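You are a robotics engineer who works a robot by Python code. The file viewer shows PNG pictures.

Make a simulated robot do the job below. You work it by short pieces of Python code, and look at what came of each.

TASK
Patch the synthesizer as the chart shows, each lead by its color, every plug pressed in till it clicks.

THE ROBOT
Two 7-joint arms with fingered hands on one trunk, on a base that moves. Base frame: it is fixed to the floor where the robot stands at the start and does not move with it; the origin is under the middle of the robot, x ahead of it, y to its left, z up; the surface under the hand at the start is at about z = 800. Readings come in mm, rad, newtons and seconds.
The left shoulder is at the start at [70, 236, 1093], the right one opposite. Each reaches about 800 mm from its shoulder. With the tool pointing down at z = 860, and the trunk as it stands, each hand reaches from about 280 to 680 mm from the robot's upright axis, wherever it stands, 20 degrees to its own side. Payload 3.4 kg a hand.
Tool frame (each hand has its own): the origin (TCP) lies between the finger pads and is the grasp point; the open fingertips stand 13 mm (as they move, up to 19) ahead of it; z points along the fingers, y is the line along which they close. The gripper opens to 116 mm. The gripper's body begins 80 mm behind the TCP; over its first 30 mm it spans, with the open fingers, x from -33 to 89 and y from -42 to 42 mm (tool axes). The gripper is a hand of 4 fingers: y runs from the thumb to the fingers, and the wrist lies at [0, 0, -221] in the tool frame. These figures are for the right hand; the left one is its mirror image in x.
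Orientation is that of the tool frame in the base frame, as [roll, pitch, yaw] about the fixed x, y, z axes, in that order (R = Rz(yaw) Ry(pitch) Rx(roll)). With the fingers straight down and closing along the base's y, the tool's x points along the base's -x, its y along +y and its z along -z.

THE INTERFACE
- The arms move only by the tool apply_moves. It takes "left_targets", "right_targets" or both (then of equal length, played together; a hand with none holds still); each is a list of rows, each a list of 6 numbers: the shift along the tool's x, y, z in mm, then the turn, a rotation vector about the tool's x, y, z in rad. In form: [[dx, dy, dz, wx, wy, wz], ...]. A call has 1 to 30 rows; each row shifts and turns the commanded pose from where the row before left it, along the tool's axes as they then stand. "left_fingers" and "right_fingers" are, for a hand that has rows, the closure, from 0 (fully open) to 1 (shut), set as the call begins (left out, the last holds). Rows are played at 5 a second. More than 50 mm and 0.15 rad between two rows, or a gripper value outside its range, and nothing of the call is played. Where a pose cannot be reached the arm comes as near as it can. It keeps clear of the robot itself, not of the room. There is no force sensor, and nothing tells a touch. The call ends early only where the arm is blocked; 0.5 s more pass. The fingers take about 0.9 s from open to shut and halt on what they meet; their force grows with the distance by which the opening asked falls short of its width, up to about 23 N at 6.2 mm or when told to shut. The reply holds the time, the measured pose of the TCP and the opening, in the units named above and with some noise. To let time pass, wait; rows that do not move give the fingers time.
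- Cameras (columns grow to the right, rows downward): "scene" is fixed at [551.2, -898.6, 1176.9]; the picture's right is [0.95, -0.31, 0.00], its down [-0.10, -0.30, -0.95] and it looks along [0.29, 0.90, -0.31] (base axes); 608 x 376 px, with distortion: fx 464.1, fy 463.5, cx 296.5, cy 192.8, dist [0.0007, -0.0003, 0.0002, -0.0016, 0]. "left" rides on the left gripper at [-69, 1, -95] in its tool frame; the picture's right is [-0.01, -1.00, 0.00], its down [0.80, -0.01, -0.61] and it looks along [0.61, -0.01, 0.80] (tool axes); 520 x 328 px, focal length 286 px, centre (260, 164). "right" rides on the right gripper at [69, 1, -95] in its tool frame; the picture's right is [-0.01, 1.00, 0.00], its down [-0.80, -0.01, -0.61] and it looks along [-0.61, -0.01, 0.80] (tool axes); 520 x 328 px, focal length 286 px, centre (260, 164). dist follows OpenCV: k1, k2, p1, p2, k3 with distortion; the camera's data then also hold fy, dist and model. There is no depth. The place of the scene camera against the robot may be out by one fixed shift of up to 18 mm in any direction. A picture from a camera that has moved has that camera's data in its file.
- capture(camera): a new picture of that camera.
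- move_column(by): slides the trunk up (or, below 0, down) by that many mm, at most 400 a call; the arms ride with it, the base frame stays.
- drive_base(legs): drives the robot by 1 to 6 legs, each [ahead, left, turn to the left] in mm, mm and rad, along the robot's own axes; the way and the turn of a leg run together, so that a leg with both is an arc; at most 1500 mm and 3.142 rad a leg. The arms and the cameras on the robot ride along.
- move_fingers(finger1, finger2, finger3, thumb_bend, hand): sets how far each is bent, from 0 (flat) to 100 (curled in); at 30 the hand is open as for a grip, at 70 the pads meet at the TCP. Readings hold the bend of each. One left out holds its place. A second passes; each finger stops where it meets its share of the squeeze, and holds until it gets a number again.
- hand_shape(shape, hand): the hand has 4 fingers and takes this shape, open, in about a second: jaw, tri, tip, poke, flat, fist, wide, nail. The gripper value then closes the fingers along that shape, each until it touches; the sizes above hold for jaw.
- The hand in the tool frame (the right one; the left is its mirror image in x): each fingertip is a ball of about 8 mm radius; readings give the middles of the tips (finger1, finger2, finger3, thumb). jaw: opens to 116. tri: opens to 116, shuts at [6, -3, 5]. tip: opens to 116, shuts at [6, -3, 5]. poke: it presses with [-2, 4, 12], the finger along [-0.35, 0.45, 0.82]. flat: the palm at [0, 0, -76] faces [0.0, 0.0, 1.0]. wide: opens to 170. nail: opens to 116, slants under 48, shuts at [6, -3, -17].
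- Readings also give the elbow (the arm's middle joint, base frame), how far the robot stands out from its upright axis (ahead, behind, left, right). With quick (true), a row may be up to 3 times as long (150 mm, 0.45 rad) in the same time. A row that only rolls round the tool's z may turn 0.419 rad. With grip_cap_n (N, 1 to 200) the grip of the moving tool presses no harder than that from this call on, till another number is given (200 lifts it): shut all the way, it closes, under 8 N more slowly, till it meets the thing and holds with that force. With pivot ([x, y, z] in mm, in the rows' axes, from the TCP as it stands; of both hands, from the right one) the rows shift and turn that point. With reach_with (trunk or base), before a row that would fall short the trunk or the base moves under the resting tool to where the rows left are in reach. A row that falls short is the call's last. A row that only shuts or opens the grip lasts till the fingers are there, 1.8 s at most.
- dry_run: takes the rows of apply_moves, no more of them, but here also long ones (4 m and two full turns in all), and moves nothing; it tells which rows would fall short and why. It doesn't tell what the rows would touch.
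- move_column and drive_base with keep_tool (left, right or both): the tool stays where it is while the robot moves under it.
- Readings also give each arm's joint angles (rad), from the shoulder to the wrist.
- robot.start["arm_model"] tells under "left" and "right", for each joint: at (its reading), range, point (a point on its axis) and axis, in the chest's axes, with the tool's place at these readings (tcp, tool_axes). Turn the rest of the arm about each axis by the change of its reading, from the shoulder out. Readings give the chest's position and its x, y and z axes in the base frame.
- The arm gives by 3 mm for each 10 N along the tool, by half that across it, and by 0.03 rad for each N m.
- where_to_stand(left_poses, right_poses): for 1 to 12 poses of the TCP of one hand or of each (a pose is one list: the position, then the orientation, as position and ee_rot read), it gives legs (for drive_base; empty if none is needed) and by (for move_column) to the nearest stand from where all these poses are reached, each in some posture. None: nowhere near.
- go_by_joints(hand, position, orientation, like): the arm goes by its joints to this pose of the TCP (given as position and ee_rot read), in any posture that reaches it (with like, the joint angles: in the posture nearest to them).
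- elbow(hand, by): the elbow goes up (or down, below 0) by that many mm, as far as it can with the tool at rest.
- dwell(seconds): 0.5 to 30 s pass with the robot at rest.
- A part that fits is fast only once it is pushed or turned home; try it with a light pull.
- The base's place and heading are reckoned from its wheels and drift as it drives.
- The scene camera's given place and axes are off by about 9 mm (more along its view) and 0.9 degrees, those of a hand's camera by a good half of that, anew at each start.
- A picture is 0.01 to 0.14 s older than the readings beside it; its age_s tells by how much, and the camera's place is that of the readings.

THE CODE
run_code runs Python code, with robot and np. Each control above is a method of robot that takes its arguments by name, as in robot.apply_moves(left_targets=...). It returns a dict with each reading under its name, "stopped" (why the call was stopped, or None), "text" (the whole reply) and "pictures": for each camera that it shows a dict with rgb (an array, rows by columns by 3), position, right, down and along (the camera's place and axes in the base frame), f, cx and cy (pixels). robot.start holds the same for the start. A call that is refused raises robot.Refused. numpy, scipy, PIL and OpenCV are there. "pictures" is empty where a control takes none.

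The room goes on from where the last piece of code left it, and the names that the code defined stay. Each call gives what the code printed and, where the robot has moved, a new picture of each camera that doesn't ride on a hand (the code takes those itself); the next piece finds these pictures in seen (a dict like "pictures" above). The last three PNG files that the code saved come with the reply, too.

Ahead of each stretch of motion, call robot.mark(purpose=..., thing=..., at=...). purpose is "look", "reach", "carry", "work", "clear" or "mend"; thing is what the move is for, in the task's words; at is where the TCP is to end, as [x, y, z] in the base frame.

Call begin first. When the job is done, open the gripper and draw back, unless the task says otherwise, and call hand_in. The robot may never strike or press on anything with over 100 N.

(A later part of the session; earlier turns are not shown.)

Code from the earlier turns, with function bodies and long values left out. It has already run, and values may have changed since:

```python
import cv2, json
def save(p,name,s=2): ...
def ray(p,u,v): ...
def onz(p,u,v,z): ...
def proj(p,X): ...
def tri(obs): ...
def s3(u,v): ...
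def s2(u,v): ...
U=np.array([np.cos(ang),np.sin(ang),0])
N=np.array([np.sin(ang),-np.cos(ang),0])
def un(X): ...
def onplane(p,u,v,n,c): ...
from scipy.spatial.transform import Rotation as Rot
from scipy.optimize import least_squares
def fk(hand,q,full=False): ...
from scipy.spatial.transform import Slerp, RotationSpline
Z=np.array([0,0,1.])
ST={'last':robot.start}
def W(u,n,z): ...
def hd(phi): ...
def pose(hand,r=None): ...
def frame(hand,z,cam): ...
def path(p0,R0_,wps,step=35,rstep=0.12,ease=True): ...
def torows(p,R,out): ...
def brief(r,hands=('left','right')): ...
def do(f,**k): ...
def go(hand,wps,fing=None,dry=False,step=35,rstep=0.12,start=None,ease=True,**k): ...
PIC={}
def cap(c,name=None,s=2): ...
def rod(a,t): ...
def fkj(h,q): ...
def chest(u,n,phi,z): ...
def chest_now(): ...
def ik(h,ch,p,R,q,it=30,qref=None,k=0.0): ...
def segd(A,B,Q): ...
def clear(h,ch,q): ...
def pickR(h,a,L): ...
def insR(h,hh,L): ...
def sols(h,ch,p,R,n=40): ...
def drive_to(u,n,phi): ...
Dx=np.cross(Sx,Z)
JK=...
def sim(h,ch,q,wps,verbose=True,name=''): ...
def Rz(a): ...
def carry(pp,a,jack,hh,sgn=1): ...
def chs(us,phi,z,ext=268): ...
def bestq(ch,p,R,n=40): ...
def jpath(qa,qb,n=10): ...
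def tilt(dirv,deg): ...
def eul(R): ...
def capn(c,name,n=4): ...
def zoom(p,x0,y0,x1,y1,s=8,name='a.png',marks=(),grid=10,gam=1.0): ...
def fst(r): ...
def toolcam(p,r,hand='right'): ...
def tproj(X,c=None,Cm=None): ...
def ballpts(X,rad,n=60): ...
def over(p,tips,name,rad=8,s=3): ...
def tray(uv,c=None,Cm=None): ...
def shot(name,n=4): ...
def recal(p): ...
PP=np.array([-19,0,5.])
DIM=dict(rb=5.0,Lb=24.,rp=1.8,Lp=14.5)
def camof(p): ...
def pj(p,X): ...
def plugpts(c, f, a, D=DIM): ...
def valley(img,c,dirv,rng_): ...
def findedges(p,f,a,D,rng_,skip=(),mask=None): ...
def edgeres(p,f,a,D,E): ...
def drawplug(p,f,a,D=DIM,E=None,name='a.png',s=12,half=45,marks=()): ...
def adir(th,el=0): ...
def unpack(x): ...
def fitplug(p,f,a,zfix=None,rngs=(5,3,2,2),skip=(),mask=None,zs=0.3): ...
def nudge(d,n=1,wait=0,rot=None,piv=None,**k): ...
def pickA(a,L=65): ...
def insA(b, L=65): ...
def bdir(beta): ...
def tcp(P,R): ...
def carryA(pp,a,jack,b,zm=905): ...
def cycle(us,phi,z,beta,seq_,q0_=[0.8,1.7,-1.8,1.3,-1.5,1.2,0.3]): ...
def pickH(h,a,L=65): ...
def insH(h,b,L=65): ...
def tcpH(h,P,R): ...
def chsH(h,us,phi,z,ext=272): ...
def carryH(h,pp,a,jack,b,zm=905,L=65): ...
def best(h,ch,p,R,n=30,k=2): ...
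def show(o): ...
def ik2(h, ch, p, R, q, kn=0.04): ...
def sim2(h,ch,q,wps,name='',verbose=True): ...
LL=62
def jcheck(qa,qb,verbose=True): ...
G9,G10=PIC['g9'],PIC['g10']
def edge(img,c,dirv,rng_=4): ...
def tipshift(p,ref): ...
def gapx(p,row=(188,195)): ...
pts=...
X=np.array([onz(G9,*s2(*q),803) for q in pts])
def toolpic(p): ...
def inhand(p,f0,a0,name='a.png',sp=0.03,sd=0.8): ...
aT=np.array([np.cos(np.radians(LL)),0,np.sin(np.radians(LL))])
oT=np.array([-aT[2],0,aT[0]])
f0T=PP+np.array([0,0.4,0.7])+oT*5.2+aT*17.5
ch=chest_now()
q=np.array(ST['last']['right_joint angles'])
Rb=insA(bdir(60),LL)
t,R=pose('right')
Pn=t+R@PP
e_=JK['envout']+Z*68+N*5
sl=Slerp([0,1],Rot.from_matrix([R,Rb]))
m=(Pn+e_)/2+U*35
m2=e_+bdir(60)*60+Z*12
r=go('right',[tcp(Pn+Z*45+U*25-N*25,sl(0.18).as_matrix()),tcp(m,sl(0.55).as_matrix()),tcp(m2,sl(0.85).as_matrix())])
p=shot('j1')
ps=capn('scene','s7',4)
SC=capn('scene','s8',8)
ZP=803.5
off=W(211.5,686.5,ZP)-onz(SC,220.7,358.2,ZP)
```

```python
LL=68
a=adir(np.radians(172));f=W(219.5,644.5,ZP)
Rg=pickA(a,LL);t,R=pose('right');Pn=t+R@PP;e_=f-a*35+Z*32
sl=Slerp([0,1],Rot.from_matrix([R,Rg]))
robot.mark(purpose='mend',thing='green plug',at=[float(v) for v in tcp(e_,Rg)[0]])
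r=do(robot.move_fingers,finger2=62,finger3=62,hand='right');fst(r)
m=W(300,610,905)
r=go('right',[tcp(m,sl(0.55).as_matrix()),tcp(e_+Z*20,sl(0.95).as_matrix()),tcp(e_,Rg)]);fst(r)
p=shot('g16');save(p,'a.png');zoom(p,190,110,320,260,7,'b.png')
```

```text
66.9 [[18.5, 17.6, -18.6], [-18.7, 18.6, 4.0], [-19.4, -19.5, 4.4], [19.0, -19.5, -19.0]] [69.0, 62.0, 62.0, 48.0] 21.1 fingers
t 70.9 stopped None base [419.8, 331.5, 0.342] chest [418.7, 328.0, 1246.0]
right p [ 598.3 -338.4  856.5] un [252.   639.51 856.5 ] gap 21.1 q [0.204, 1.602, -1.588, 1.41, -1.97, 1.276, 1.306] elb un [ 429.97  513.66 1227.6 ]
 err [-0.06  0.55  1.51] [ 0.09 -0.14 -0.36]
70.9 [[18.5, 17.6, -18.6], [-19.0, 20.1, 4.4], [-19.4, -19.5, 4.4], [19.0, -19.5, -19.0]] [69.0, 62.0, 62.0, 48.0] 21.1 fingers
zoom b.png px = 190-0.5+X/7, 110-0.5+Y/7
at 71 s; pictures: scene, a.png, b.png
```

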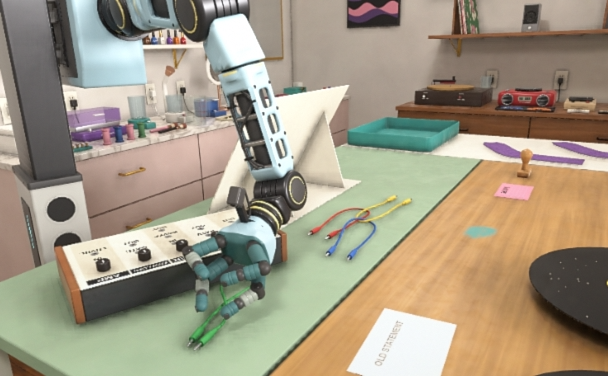

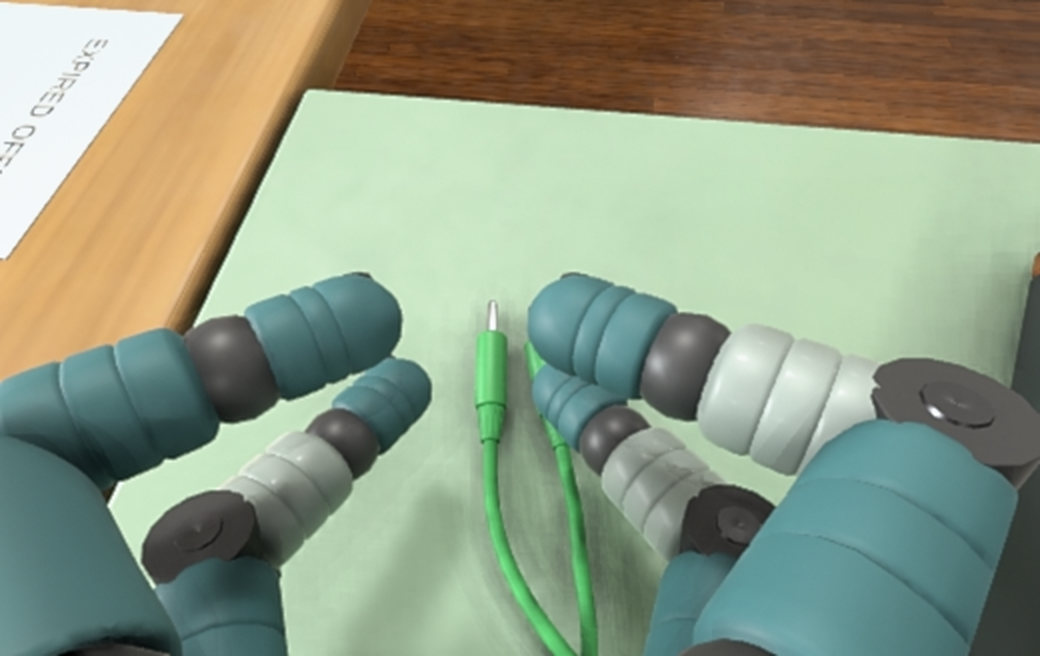

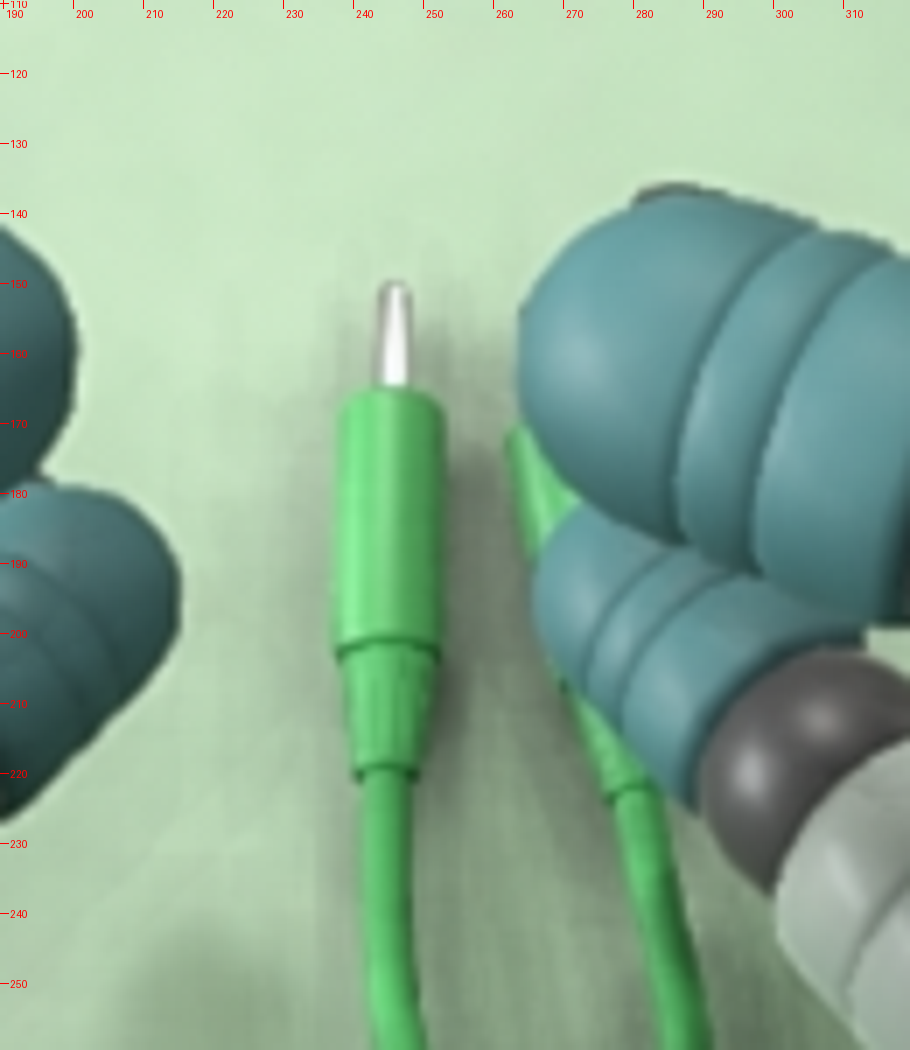

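```python
G16=PIC['g16'];f,a,E=fitplug(G16,onz(G16,245.5,167,ZP),a,zfix=ZP,skip=('tip',),zs=0.2)
Rg=pickA(a,LL);y=Rg[:,1];print(un(y))
def Pt(s_,lat,z): g=f-a*s_+y*lat;g[2]=z;return tcp(g,Rg)
r=go('right',[Pt(35,-8.2,820),Pt(35,-8.2,808.6)],step=10,start=(G16['t'],G16['R']),ease=False)
p=shot('g17');print('P',un(p['t']+p['R']@PP));zoom(p,190,90,320,240,7,'a.png')
r=go('right',[Pt(26,6,808.6),Pt(17,0,808.6)],step=6,start=Pt(35,-8.2,808.6),ease=False);fst(r)
p=shot('g18');print('P',un(p['t']+p['R']@PP));zoom(p,170,120,340,260,6,'b.png')
f2,a2,E=fitplug(p,f,a,zfix=ZP,skip=('tip',),zs=3);print('in tool',p['R'].T@(f2-a2*17.5-p['t']))
ps=capn('scene','s9',6);zoom(ps,165,270,285,365,10,'c.png')
```

```text
fit [222.61 643.34 803.39] 172.2 rms 0.22 {'sideA': 14, 'sideB': 14, 'front': 17, 'shoulder': 17}
[-0.14 -0.99 -0.  ]
t 72.1 stopped None base [419.8, 331.5, 0.342] chest [418.7, 328.1, 1246.0]
right p [ 605.9 -341.6  827. ] un [255.9  646.78 827.  ] gap 21.1 q [0.197, 1.489, -1.587, 1.269, -1.969, 1.26, 1.279] elb un [ 439.92  512.97 1197.7 ]
 err [-0.21  0.2  -1.09] [-0.07  0.02  0.45]
P [258.55 646.35 807.63]
zoom a.png px = 190-0.5+X/7, 90-0.5+Y/7
t 73.7 stopped None base [419.8, 331.5, 0.342] chest [418.6, 328.0, 1246.0]
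right p [ 588.1 -349.6  826.1] un [237.03 641.79 826.1 ] gap 21.1 q [0.164, 1.496, -1.607, 1.276, -1.962, 1.21, 1.299] elb un [ 436.28  512.21 1197.9 ]
 err [ 0.29 -0.3  -1.99] [-0.07  0.02  0.45]
73.7 [[18.5, 17.6, -18.6], [-18.6, 18.9, 4.4], [-19.4, -19.5, 4.4], [19.0, -19.5, -19.0]] [69.0, 62.0, 62.0, 48.0] 21.1 fingers
P [239.51 641.53 807.08]
zoom b.png px = 170-0.5+X/6, 120-0.5+Y/6
fit [221.33 645.25 802.63] 169.5 rms 0.2 {'sideA': 14, 'sideB': 14, 'front': 17, 'shoulder': 17}
in tool [-22.74  -0.39   7.62]
zoom c.png px = 165-0.5+X/10, 270-0.5+Y/10
at 74 s; pictures: scene, a.png, b.png, c.png
```

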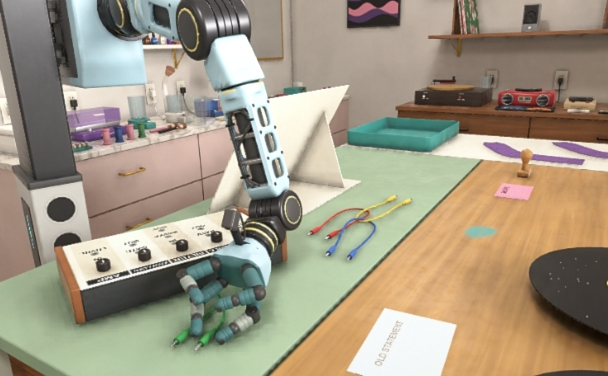

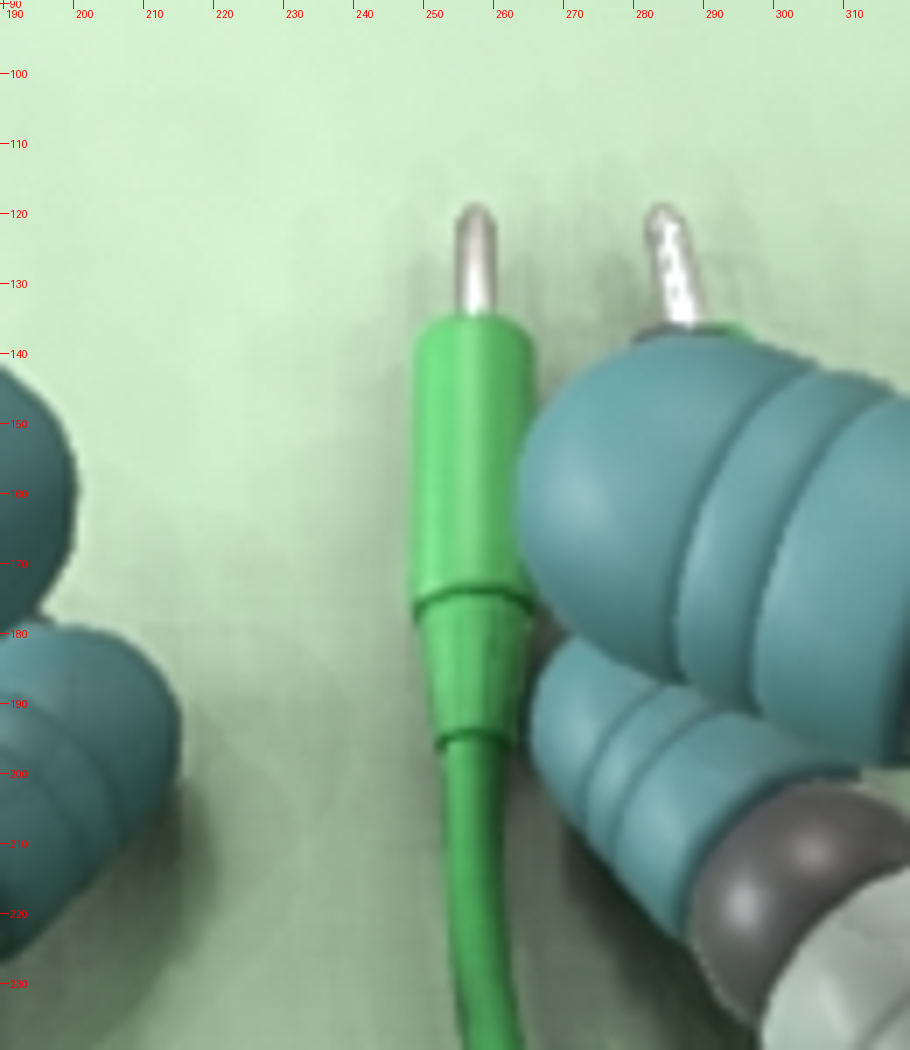

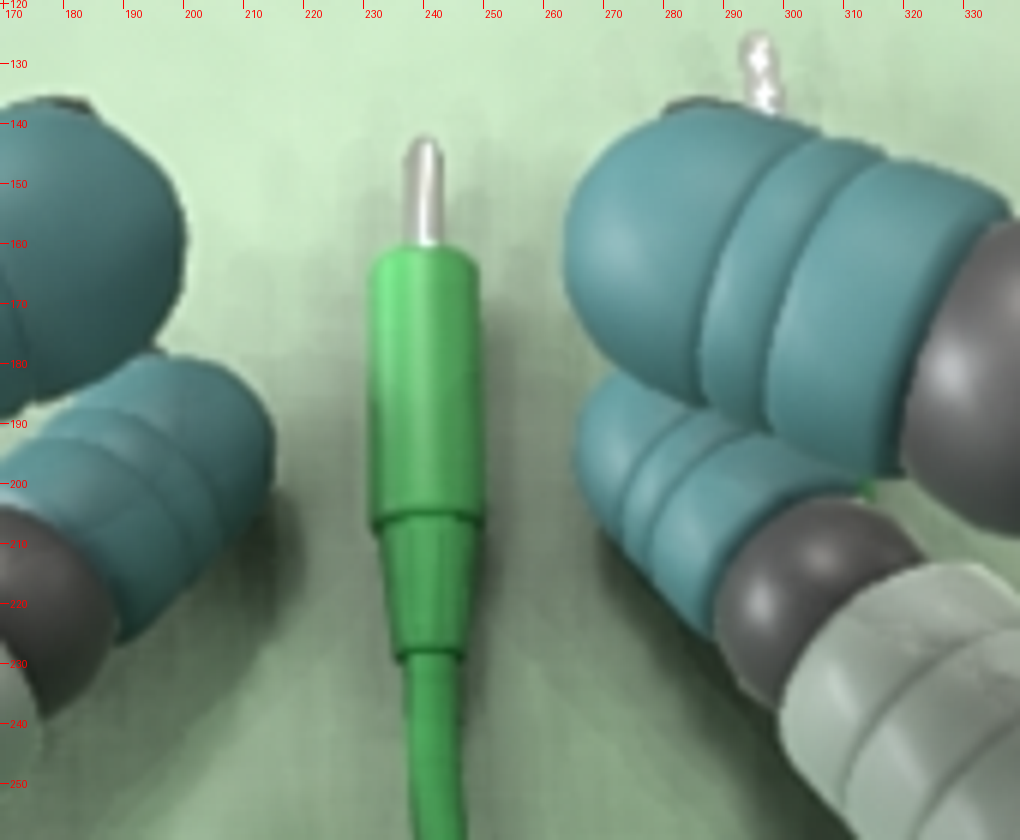

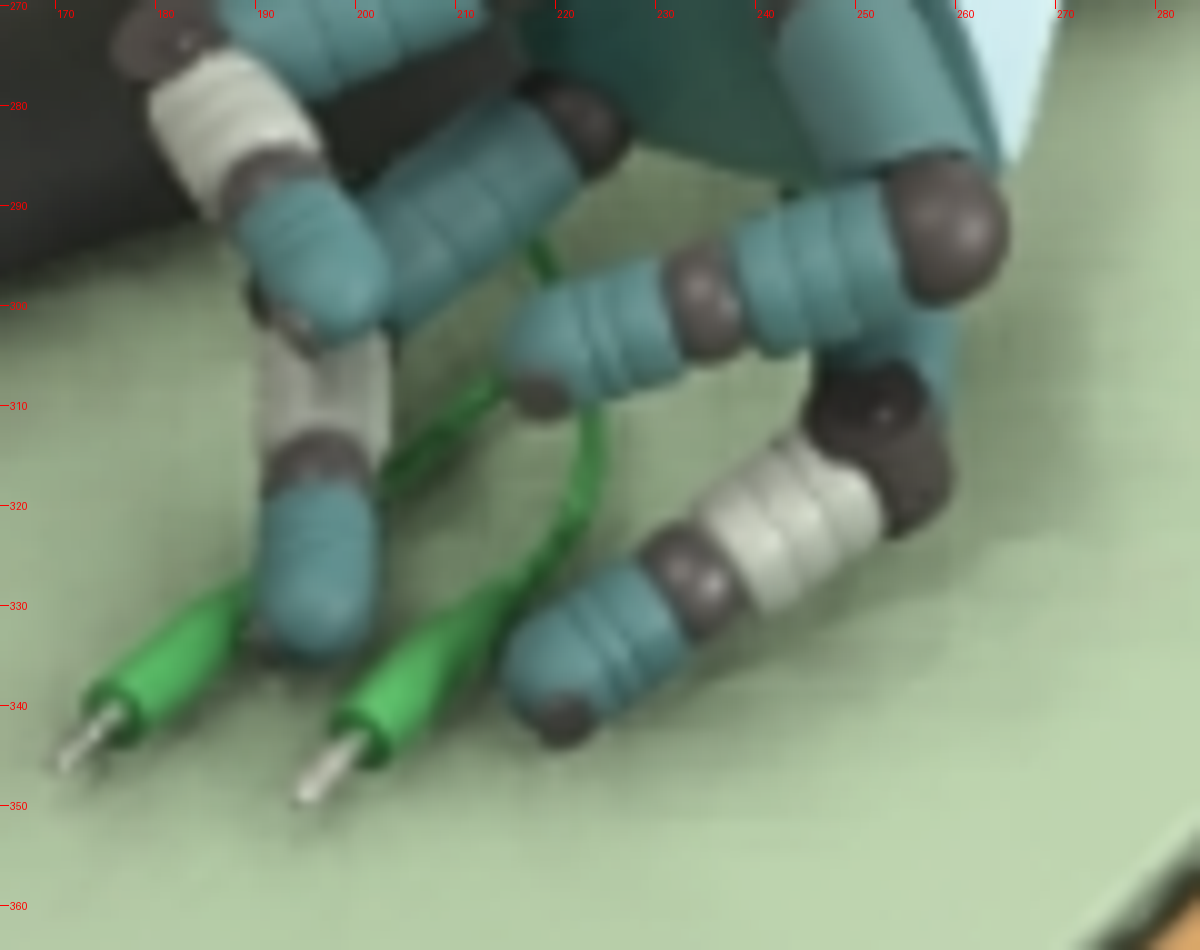

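```python
def imshift(p,ref,box):
    x0,y0,x1,y1=box
    g=lambda q:(q['rgb'][...,1].astype(np.float32)-q['rgb'][...,0])*2+q['rgb'][...,1]*np.float32(0.5)
    m=np.zeros((328,520),np.uint8);m[y0:y1,x0:x1]=1;Wm=np.eye(2,3,dtype=np.float32)
    _,Wm=cv2.findTransformECC(g(p),g(ref),Wm,cv2.MOTION_TRANSLATION,(3,200,1e-6),m,3);return -Wm[:,2]
G18=PIC['g18'];print('per mm down',pj(G18,f2+Z)-pj(G18,f2))
r=nudge(Z*-2,1)
p=shot('g19');print('P',un(p['t']+p['R']@PP),imshift(p,G18,(225,135,255,235)),imshift(p,G18,(195,178,220,215)),imshift(p,G18,(262,187,290,220)));zoom(p,170,120,340,260,6,'b.png')
f3,a3,E=fitplug(p,f2,a2,zfix=ZP,skip=('tip',),zs=3);print('in tool',p['R'].T@(f3-a3*17.5-p['t']))
ps=capn('scene','s10',6);zoom(ps,165,270,285,365,10,'c.png')
```

```text
per mm down [-0.12 -0.96]
moved [-0.2   0.09 -0.1 ] P [239.23 641.58 806.5 ]
74.8 [[18.5, 17.6, -18.6], [-19.0, 19.3, 5.0], [-19.5, -19.7, 5.5], [19.0, -19.5, -19.0]] [69.0, 62.0, 62.0, 48.0] 21.1 fingers
P [239.84 641.14 807.19] [ 0.18 -0.54] [ 0.06 -1.57] [-0.6  -1.05]
zoom b.png px = 170-0.5+X/6, 120-0.5+Y/6
fit [221.33 644.86 802.76] 169.4 rms 0.25 {'sideA': 14, 'sideB': 14, 'front': 17, 'shoulder': 17}
in tool [-22.61  -0.28   7.92]
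zoom c.png px = 165-0.5+X/10, 270-0.5+Y/10
at 75 s; pictures: scene, b.png, c.png
```

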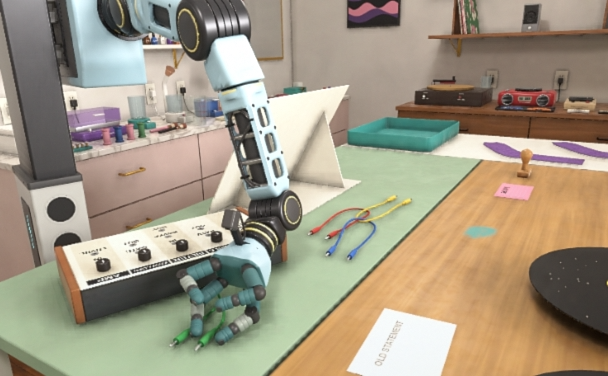

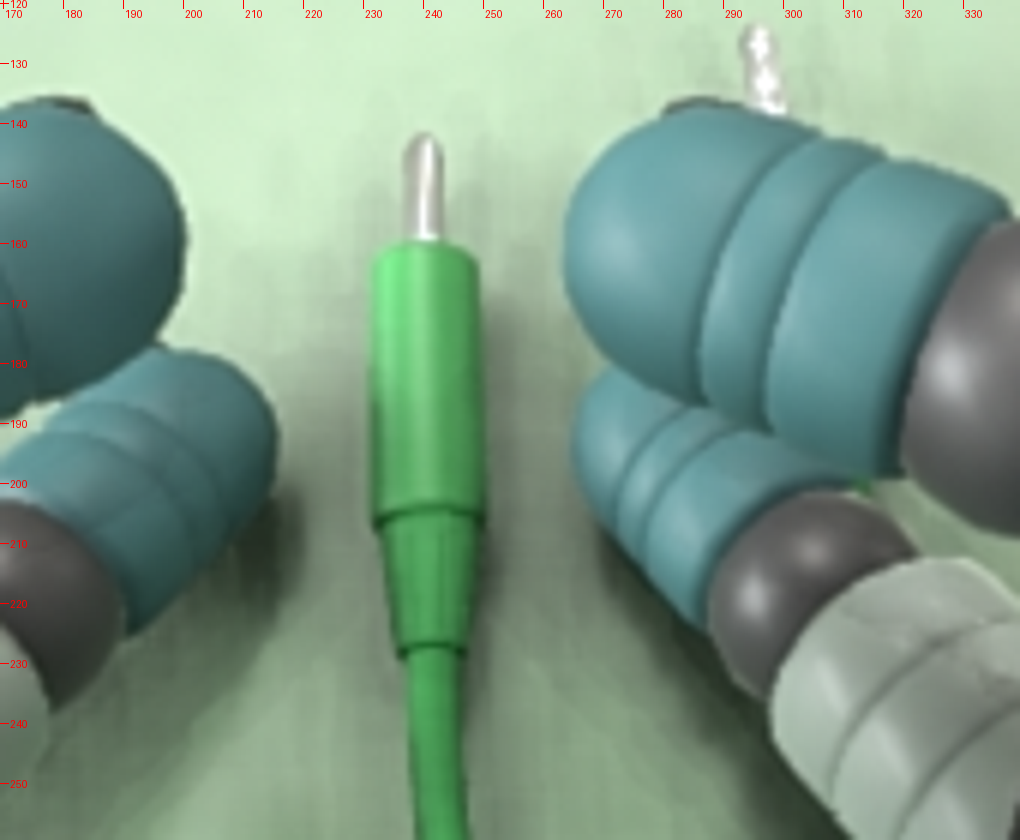

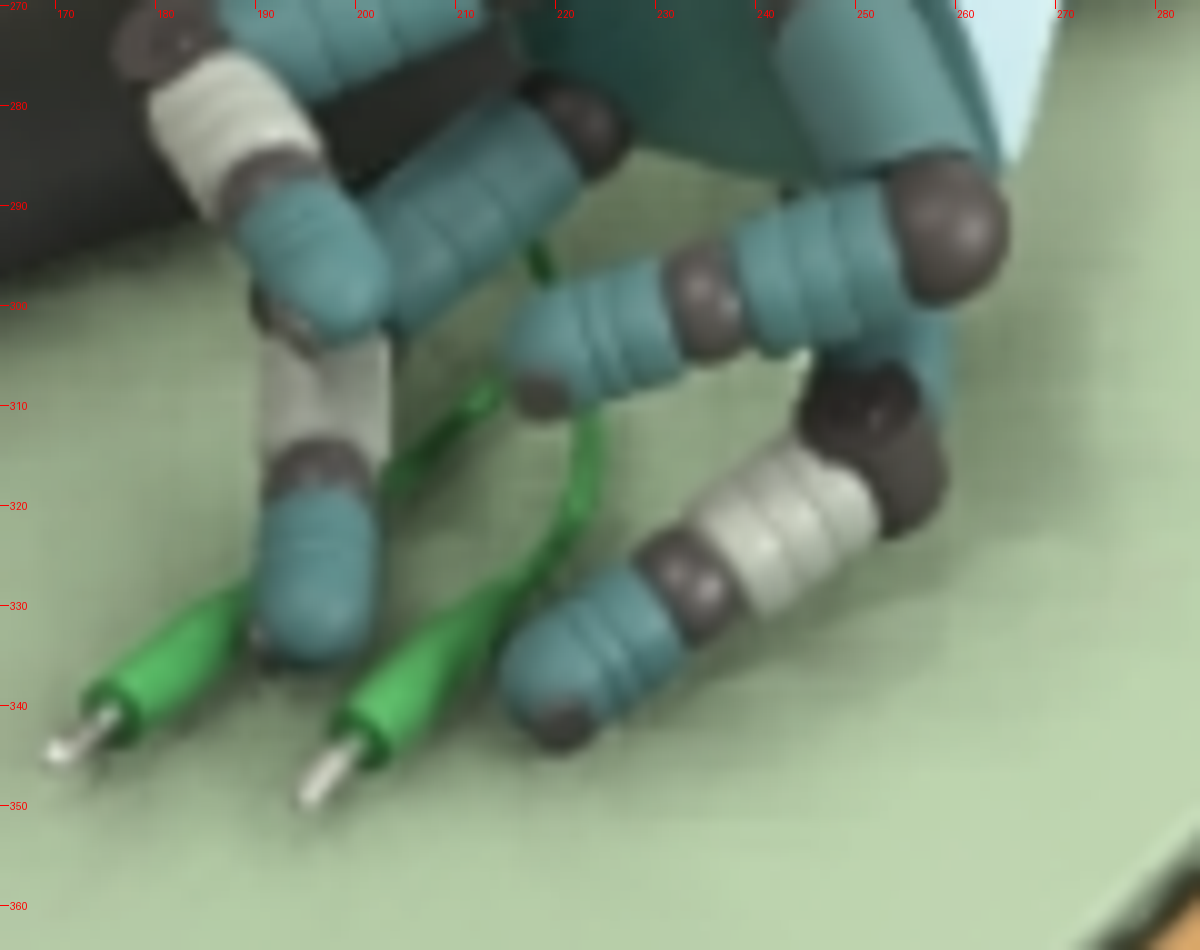

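```python
r=nudge(Z*2.1,1,1)
p=shot('g20');print('P',un(p['t']+p['R']@PP),imshift(p,G18,(225,135,255,235)),imshift(p,G18,(195,178,220,215)),imshift(p,G18,(262,187,290,220)))
r=do(robot.move_fingers,finger2=71,finger3=71,hand='right');fst(r)
p=shot('g21');print('P',un(p['t']+p['R']@PP));zoom(p,170,120,320,240,7,'b.png');print(gapx(p)[6:28])
ps=capn('scene','s11',6);zoom(ps,165,270,285,365,10,'c.png')
```

```text
moved [-0.37 -0.17  0.6 ] P [238.89 641.37 807.11]
76.0 [[18.5, 17.6, -18.6], [-19.2, 19.7, 3.9], [-18.9, -21.4, 3.5], [19.0, -19.5, -19.0]] [69.0, 63.0, 61.0, 48.0] 21.1 fingers
P [239.55 640.51 807.29] [-0.6   0.17] [-0.62 -0.84] [-0.01 -0.8 ]
77.4 [[18.5, 17.6, -18.6], [-18.9, 8.6, 4.9], [-19.0, -9.7, 4.3], [19.0, -19.5, -19.0]] [69.0, 69.0, 69.0, 48.0] 21.1 fingers
P [239.24 640.75 808.26]
zoom b.png px = 170-0.5+X/7, 120-0.5+Y/7
[0.98 0.98 0.97 0.96 0.9  0.77 0.72 0.7  0.69 0.7  0.69 0.67 0.67 0.76 0.9  0.98 1.   1.   1.01 1.01 1.01 1.01]
zoom c.png px = 165-0.5+X/10, 270-0.5+Y/10
at 77 s; pictures: scene, b.png, c.png
```

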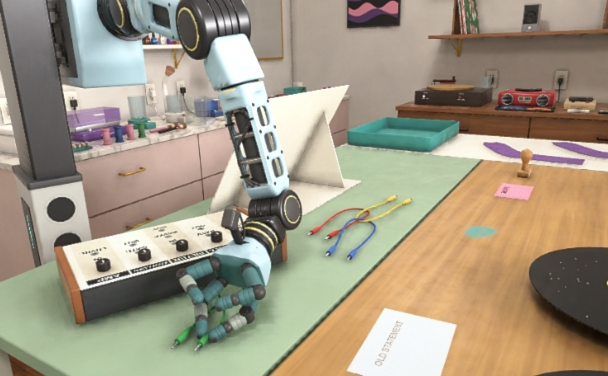

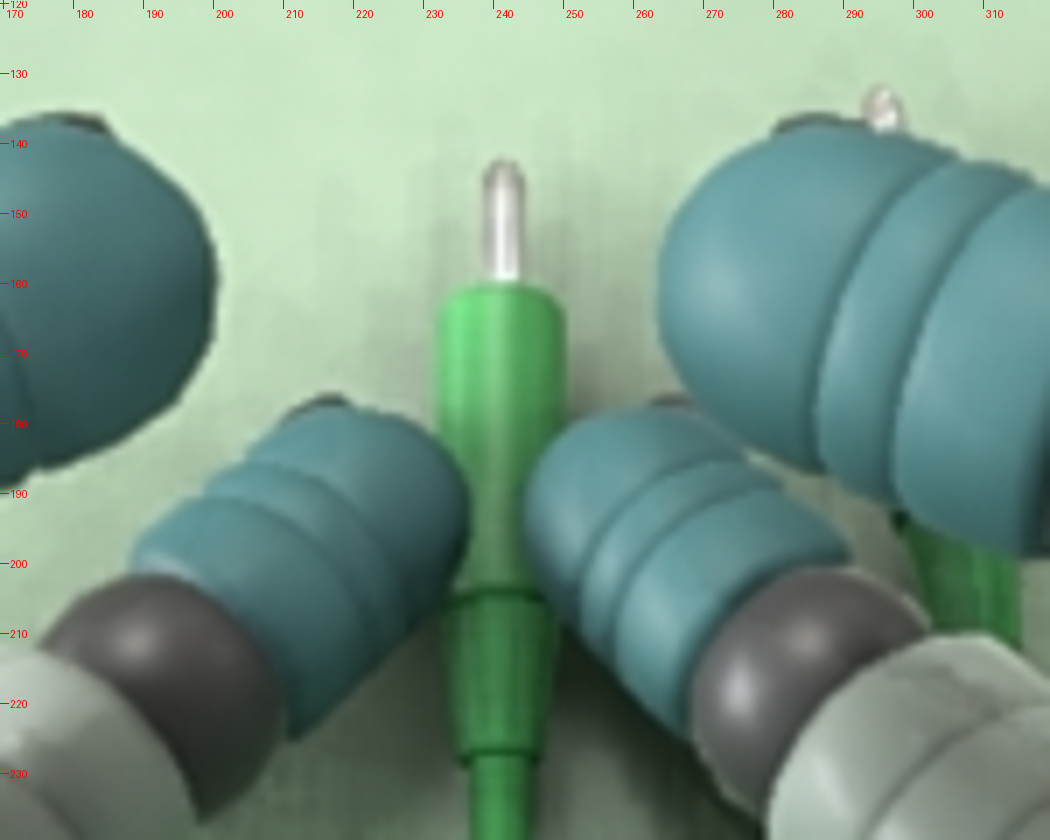

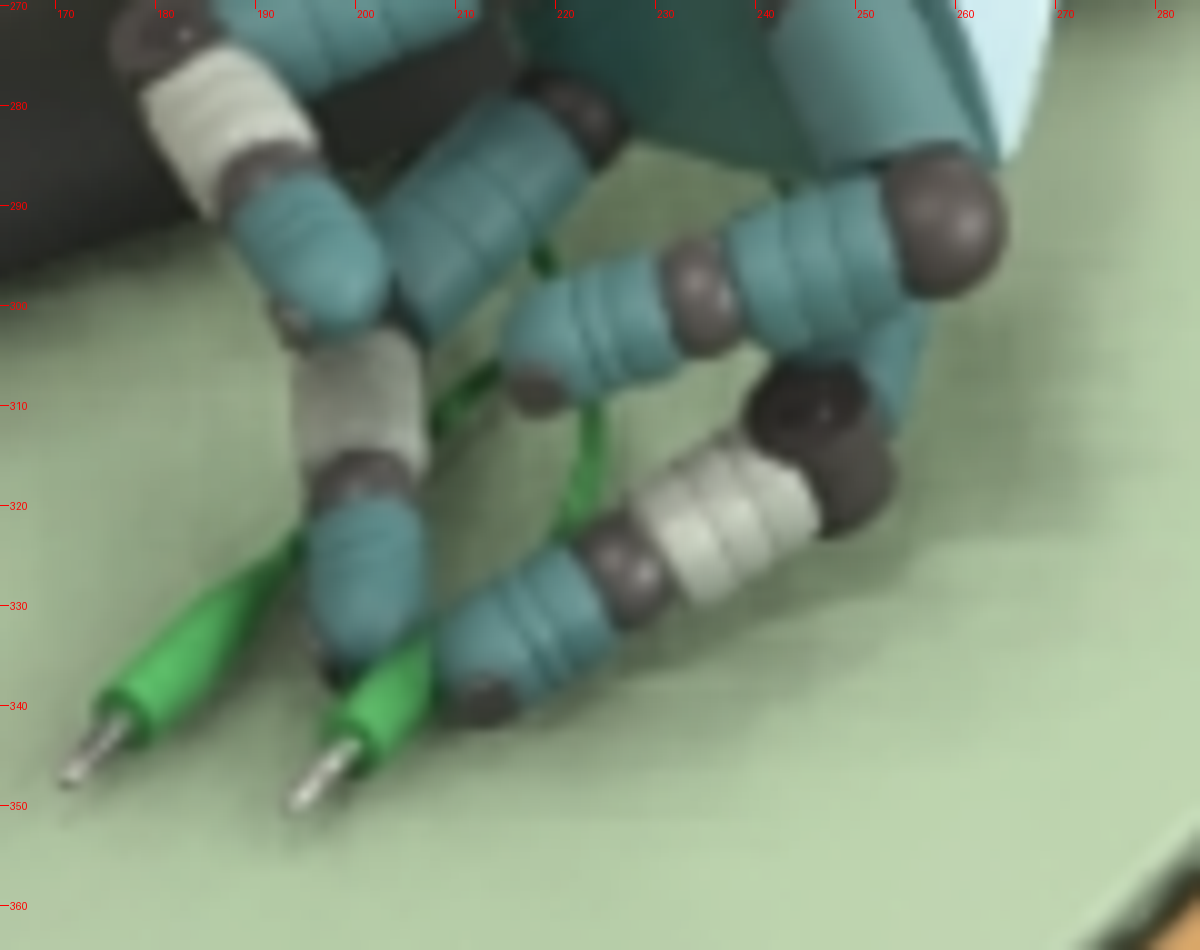

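```python
def gapw(p):
    v=gapx(p);xs=np.arange(225,260);i=v[8:24].argmin()+8;th=0.85
    l=i
    while v[l]<th and l>0: l-=1
    h_=i
    while v[h_]<th and h_<len(v)-1: h_+=1
    xl=xs[l]+(v[l]-th)/(v[l]-v[l+1]+1e-9);xr=xs[h_]-(v[h_]-th)/(v[h_]-v[h_-1]+1e-9);return round(xr-xl,2),round((xl+xr)/2,2)
print([gapw(PIC[k]) for k in ('g13','g14','g21')])
r=nudge(Z*-3.5,1,2)
p=shot('g22');print('P',un(p['t']+p['R']@PP),gapw(p));zoom(p,170,120,320,240,7,'b.png')
ps=capn('scene','s12',6);zoom(ps,165,270,285,365,10,'c.png')
```

```text
[(np.float64(8.42), np.float64(240.79)), (np.float64(7.5), np.float64(240.42)), (np.float64(9.26), np.float64(240.01))]
moved [ 0.85 -0.73  0.1 ] P [239.21 641.13 808.7 ]
78.1 [[18.5, 17.6, -18.6], [-18.9, 8.6, 4.9], [-19.0, -9.7, 4.3], [19.0, -19.5, -19.0]] [69.0, 69.0, 69.0, 48.0] 21.1 fingers
P [239.17 640.56 807.74] (np.float64(9.98), np.float64(239.89))
zoom b.png px = 170-0.5+X/7, 120-0.5+Y/7
zoom c.png px = 165-0.5+X/10, 270-0.5+Y/10
at 78 s; pictures: scene, b.png, c.png
```

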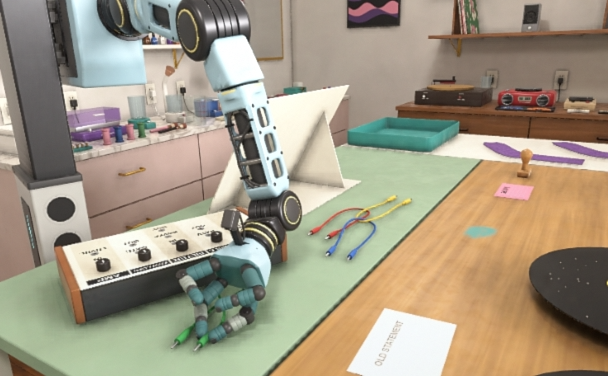

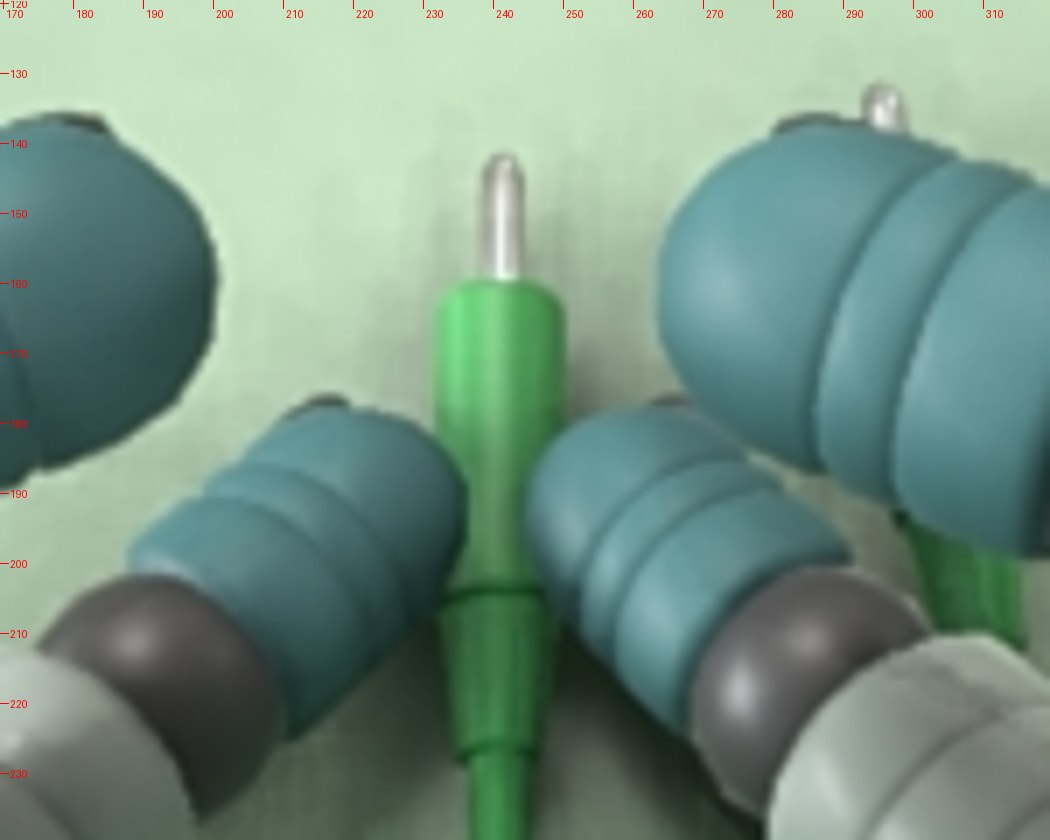

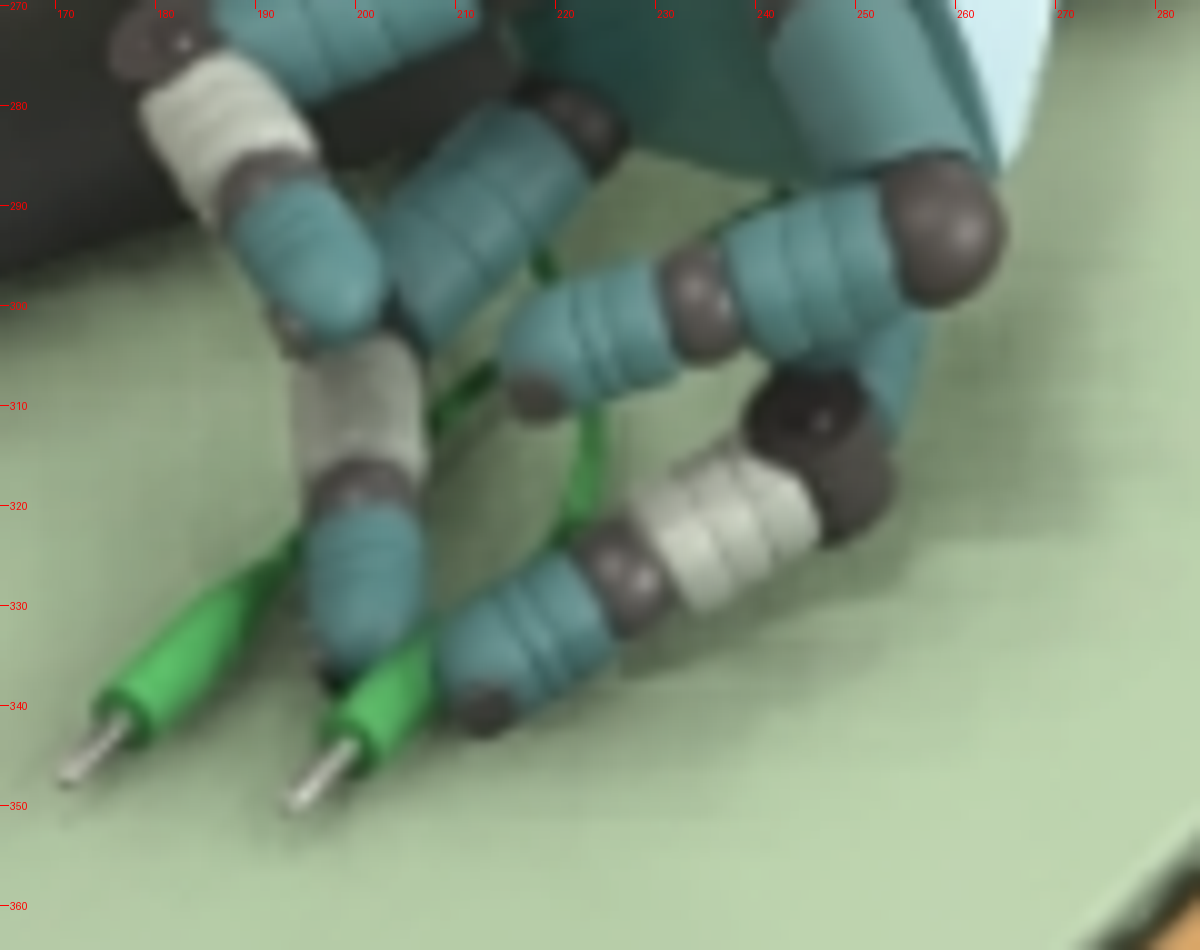

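```python
r=nudge(Z*-3,1,1)
p=shot('g23');print('P',un(p['t']+p['R']@PP),gapw(p))
f3,a3,E=fitplug(p,f2,a2,zfix=ZP,skip=('tip','sideA','sideB'),zs=3);print('in tool',p['R'].T@(f3-a3*17.5-p['t']))
robot.mark(purpose='carry',thing='green plug to ENVELOPE OUT',at=[float(v) for v in pose('right')[0]+Z*40])
r=nudge(Z*46,4,0)
p=shot('g24');print('P',un(p['t']+p['R']@PP),gapw(p));zoom(p,170,120,320,240,7,'b.png')
ps=capn('scene','s13',6);zoom(ps,165,255,285,365,10,'c.png')
```

```text
moved [ 0.2  -0.09 -0.1 ] P [239.3  641.08 808.58]
78.9 [[18.5, 17.6, -18.6], [-19.5, 9.4, 5.3], [-19.0, -9.7, 4.3], [19.0, -19.5, -19.0]] [69.0, 69.0, 69.0, 48.0] 21.1 fingers
P [239.27 640.97 808.12] (np.float64(10.6), np.float64(240.13))
fit [220.5  644.31 804.26] 170.3 rms 0.22 {'front': 17, 'shoulder': 15}
in tool [-22.03  -0.16   7.86]
moved [-1.16  1.12 38.8 ] P [238.3  642.08 847.41]
80.4 [[18.5, 17.6, -18.6], [-18.9, 5.9, 4.1], [-19.3, -7.1, 4.6], [19.0, -19.5, -19.0]] [69.0, 70.0, 71.0, 48.0] 21.1 fingers
P [239.81 640.89 847.14] (np.float64(26.0), np.float64(233.0))
zoom b.png px = 170-0.5+X/7, 120-0.5+Y/7
zoom c.png px = 165-0.5+X/10, 255-0.5+Y/10
at 80 s; pictures: scene, b.png, c.png
```

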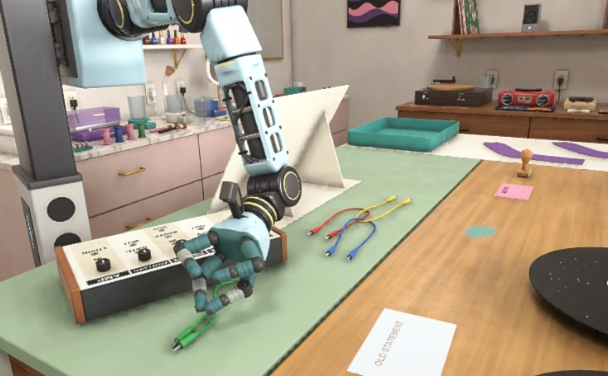

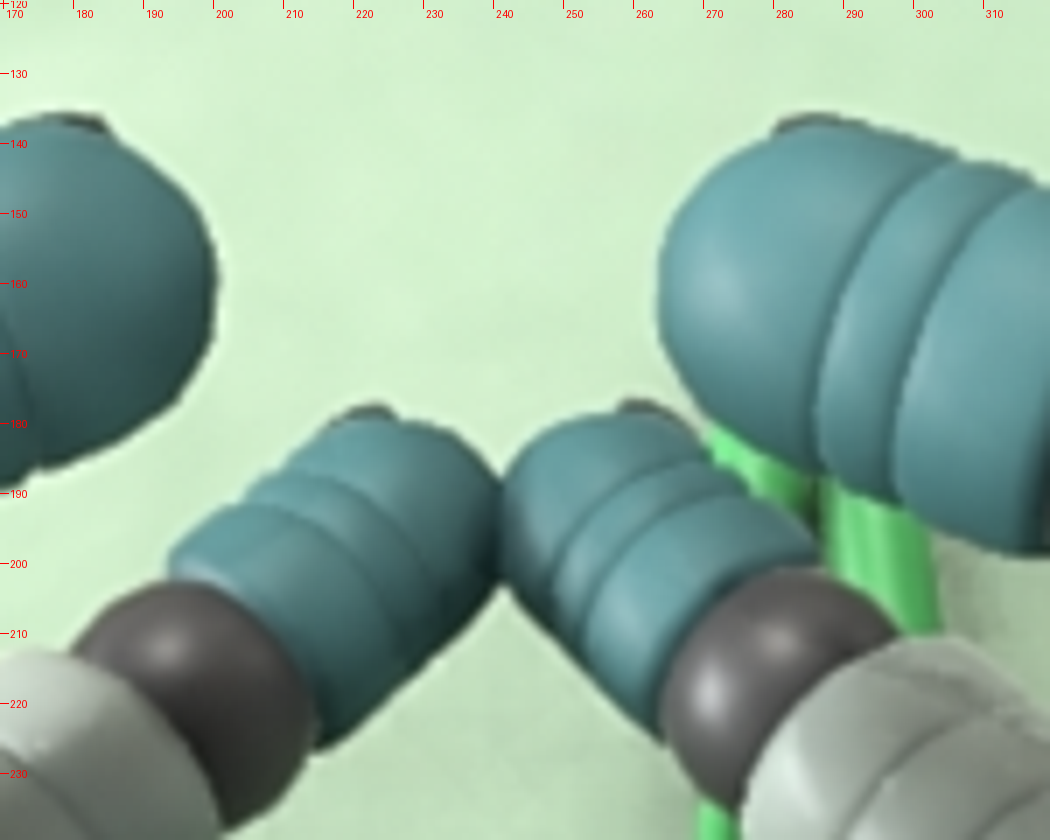

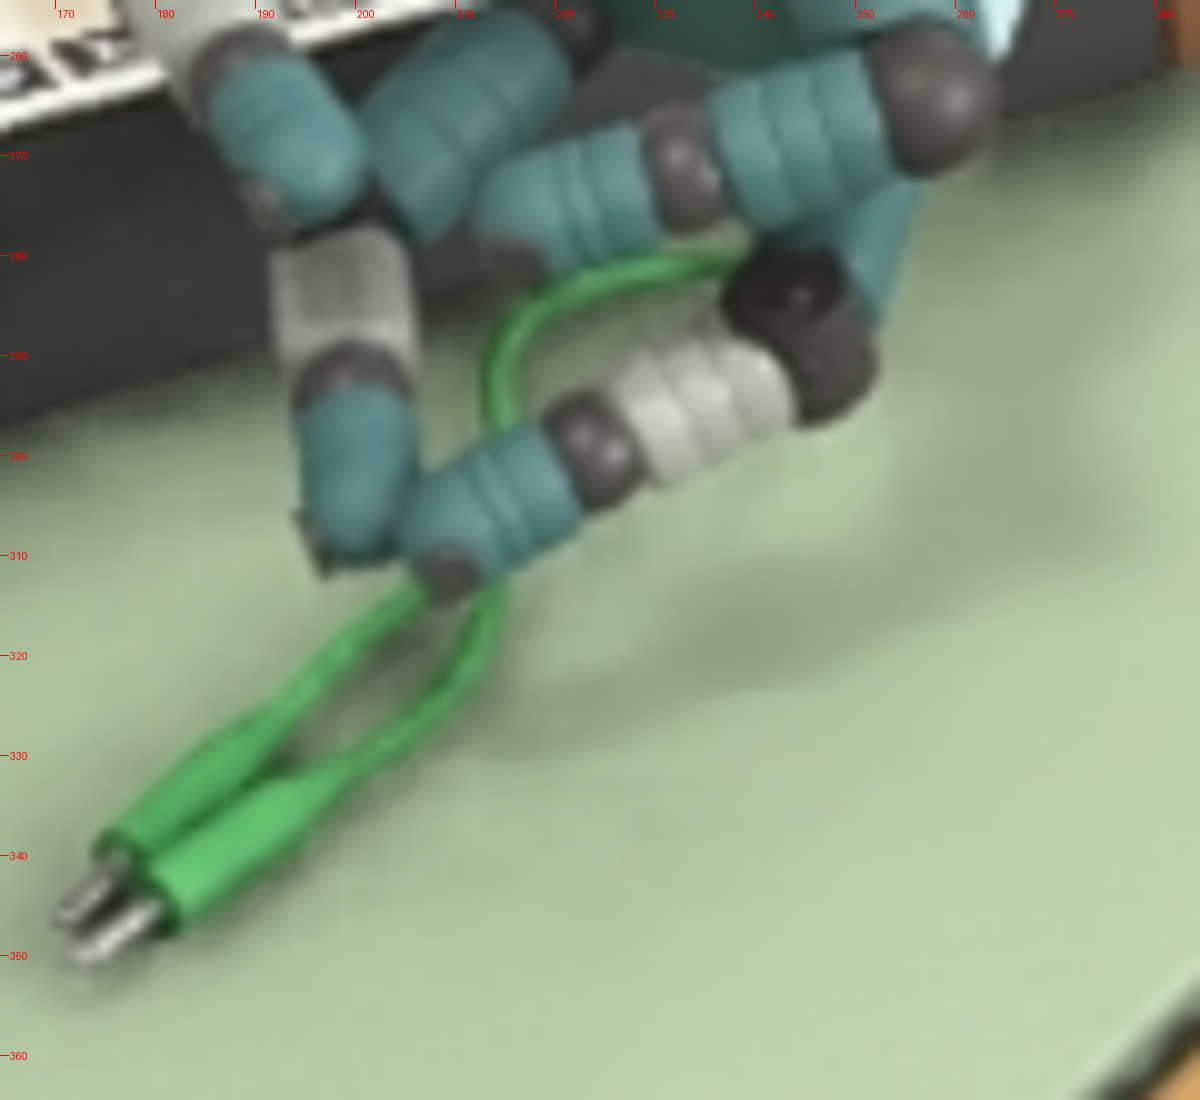

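```python
PN=np.array([-19,0,-10.])   # plug axis in the nail cage
def pickN(a): return frame('right',-Z,-a)
def insN(h_,el=0): return frame('right',h_*np.cos(np.radians(el))-Z*np.sin(np.radians(el)),Z)
def tN(P,R): return (P-R@PN,R)
def carryN(pp,a,jack,h_,zm=930):
    Ra=pickN(a);Rb=insN(h_);j=jack+Z*24
    Rm=Slerp([0,1],Rot.from_matrix([Ra,Rb]))(0.5).as_matrix();m=(pp+j)/2;m[2]=zm
    return [tN(pp+Z*50,Ra),tN(m,Rm),tN(j+Z*45,Rb),tN(j,Rb)]
for us,phi,z in [(520,70,1245),(400,35,1170),(330,45,1170)]:
    ch,b=chsH('right',us,phi,z);print('=====',us,phi,z,b)
    for n,pp,a_ in [('G',W(230,625,804),adir(np.radians(175))),('B1',W(575,658,804),adir(np.radians(173))),('R1',W(636,584,804),-U)]:
        print(n);show(best('right',ch,*tN(pp,pickN(a_)),24))
    for j in ('level','fin','oout'):
        print(j);show(best('right',ch,*tN(JK[j]+Z*24,insN(Dx)),24))
```

```text
===== 520 70 1245 (538, 12)
G
      234 0.63 [-0.53  1.65 -1.56  1.18  0.89  0.68  1.94] [ 423.  513. 1240.]
      243 0.43 [ 0.14  1.67 -2.14  1.18 -2.39 -0.64 -1.14] [ 411.  509. 1247.]
B1
      153 0.73 [ 0.75  1.63 -1.59  1.47 -1.4   0.75 -2.27] [ 434.  517. 1235.]
      154 0.72 [ 0.18  1.63 -1.06  1.47 -1.36  0.71 -2.28] [ 440.  519. 1241.]
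R1
      75 0.62 [-0.53  0.97  0.26  1.71  1.   -1.33  1.19] [ 393.  454. 1103.]
      75 0.8 [ 1.    1.58 -1.77  1.71  1.44 -0.81  1.4 ] [ 445.  520. 1226.]
level
fin
      160 0.03 [-1.12 -0.34  0.35  2.01  1.45  1.18  0.76] [ 338.  104. 1107.]
      160 0.02 [-1.1  -0.38  0.38  2.01  1.42  1.13  0.76] [ 346.   96. 1105.]
oout
      40 0.1 [-0.81 -0.3   0.23  2.   -1.72 -1.31 -2.71] [ 385.  128. 1042.]
      40 0.1 [-0.83  0.35 -0.14  2.    1.88  1.9   0.48] [ 328.  283. 1051.]
===== 400 35 1170 (555, -1)
G
      358 0.96 [ 0.48  1.6  -1.02  1.36  1.72 -1.05  0.25] [ 188.  363. 1162.]
      358 0.96 [ 0.48  1.6  -1.03  1.36  1.72 -1.05  0.25] [ 188.  363. 1162.]
B1
      139 0.77 [ 1.33  0.76 -1.7   1.05  1.57 -1.23  0.79] [ 385.  458. 1116.]
      139 0.65 [ 1.37  0.75 -1.77  1.05 -1.53  1.21 -2.35] [ 386.  459. 1122.]
R1
      75 0.43 [ 1.59  0.64 -2.14  1.3   1.76 -1.05  1.21] [ 416.  463. 1161.]
      75 0.39 [ 0.81  0.58 -0.83  1.3   0.91 -1.62  1.07] [ 399.  418. 1019.]
level
fin
      160 0.25 [-0.83  0.33 -0.1   2.26  1.67  1.33  0.18] [232.  97. 973.]
      160 0.16 [-0.64  0.9  -0.44  2.26  2.    1.85  0.32] [ 182.  237. 1010.]
oout
      40 0.18 [-0.5  -0.22 -0.18  2.03  1.29  1.09  0.01] [394.  68. 924.]
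      40 0.15 [-0.14  0.55 -0.71  2.03  1.88  1.86  0.02] [289. 251. 927.]
===== 330 45 1170 (450, -4)
G
      386 0.82 [ 0.53  1.74 -1.19  1.57  1.75 -0.93  0.5 ] [ 135.  403. 1193.]
      386 0.82 [ 0.46  1.75 -1.13  1.57  1.77 -0.92  0.5 ] [ 137.  405. 1196.]
B1
      150 0.65 [ 1.14  0.72 -1.32  0.94  1.33 -1.36  0.87] [ 362.  470. 1085.]
      144 0.45 [ 0.88  0.59 -0.7   0.94  0.88 -1.56  0.77] [ 372.  447. 1037.]
R1
      75 0.71 [ 1.26  0.66 -1.57  1.13  1.43 -1.3   1.27] [ 385.  471. 1101.]
      75 0.4 [ 0.85  0.51 -0.77  1.13  0.85 -1.61  1.13] [ 390.  434. 1022.]
level
      281 0.07 [-1.04  0.65 -0.39  2.34 -1.46 -1.94 -2.73] [  92.  194. 1033.]
      281 0.04 [-1.11  0.48 -0.3   2.34  1.59  1.78  0.4 ] [  98.  148. 1036.]
fin
      160 0.32 [-0.68  0.13 -0.19  2.2   1.54  1.44  0.07] [204. 125. 941.]
      160 0.17 [-0.73 -0.23 -0.04  2.2   1.31  1.11  0.12] [266.  56. 952.]
oout
      40 0.27 [-0.16  0.17 -0.5   1.87  1.63  1.74 -0.08] [294. 221. 898.]
      40 0.03 [-0.34 -0.37 -0.14  1.87  1.17  1.22  0.01] [363.  97. 922.]
at 80 s; pictures: none, as the robot has not moved
```

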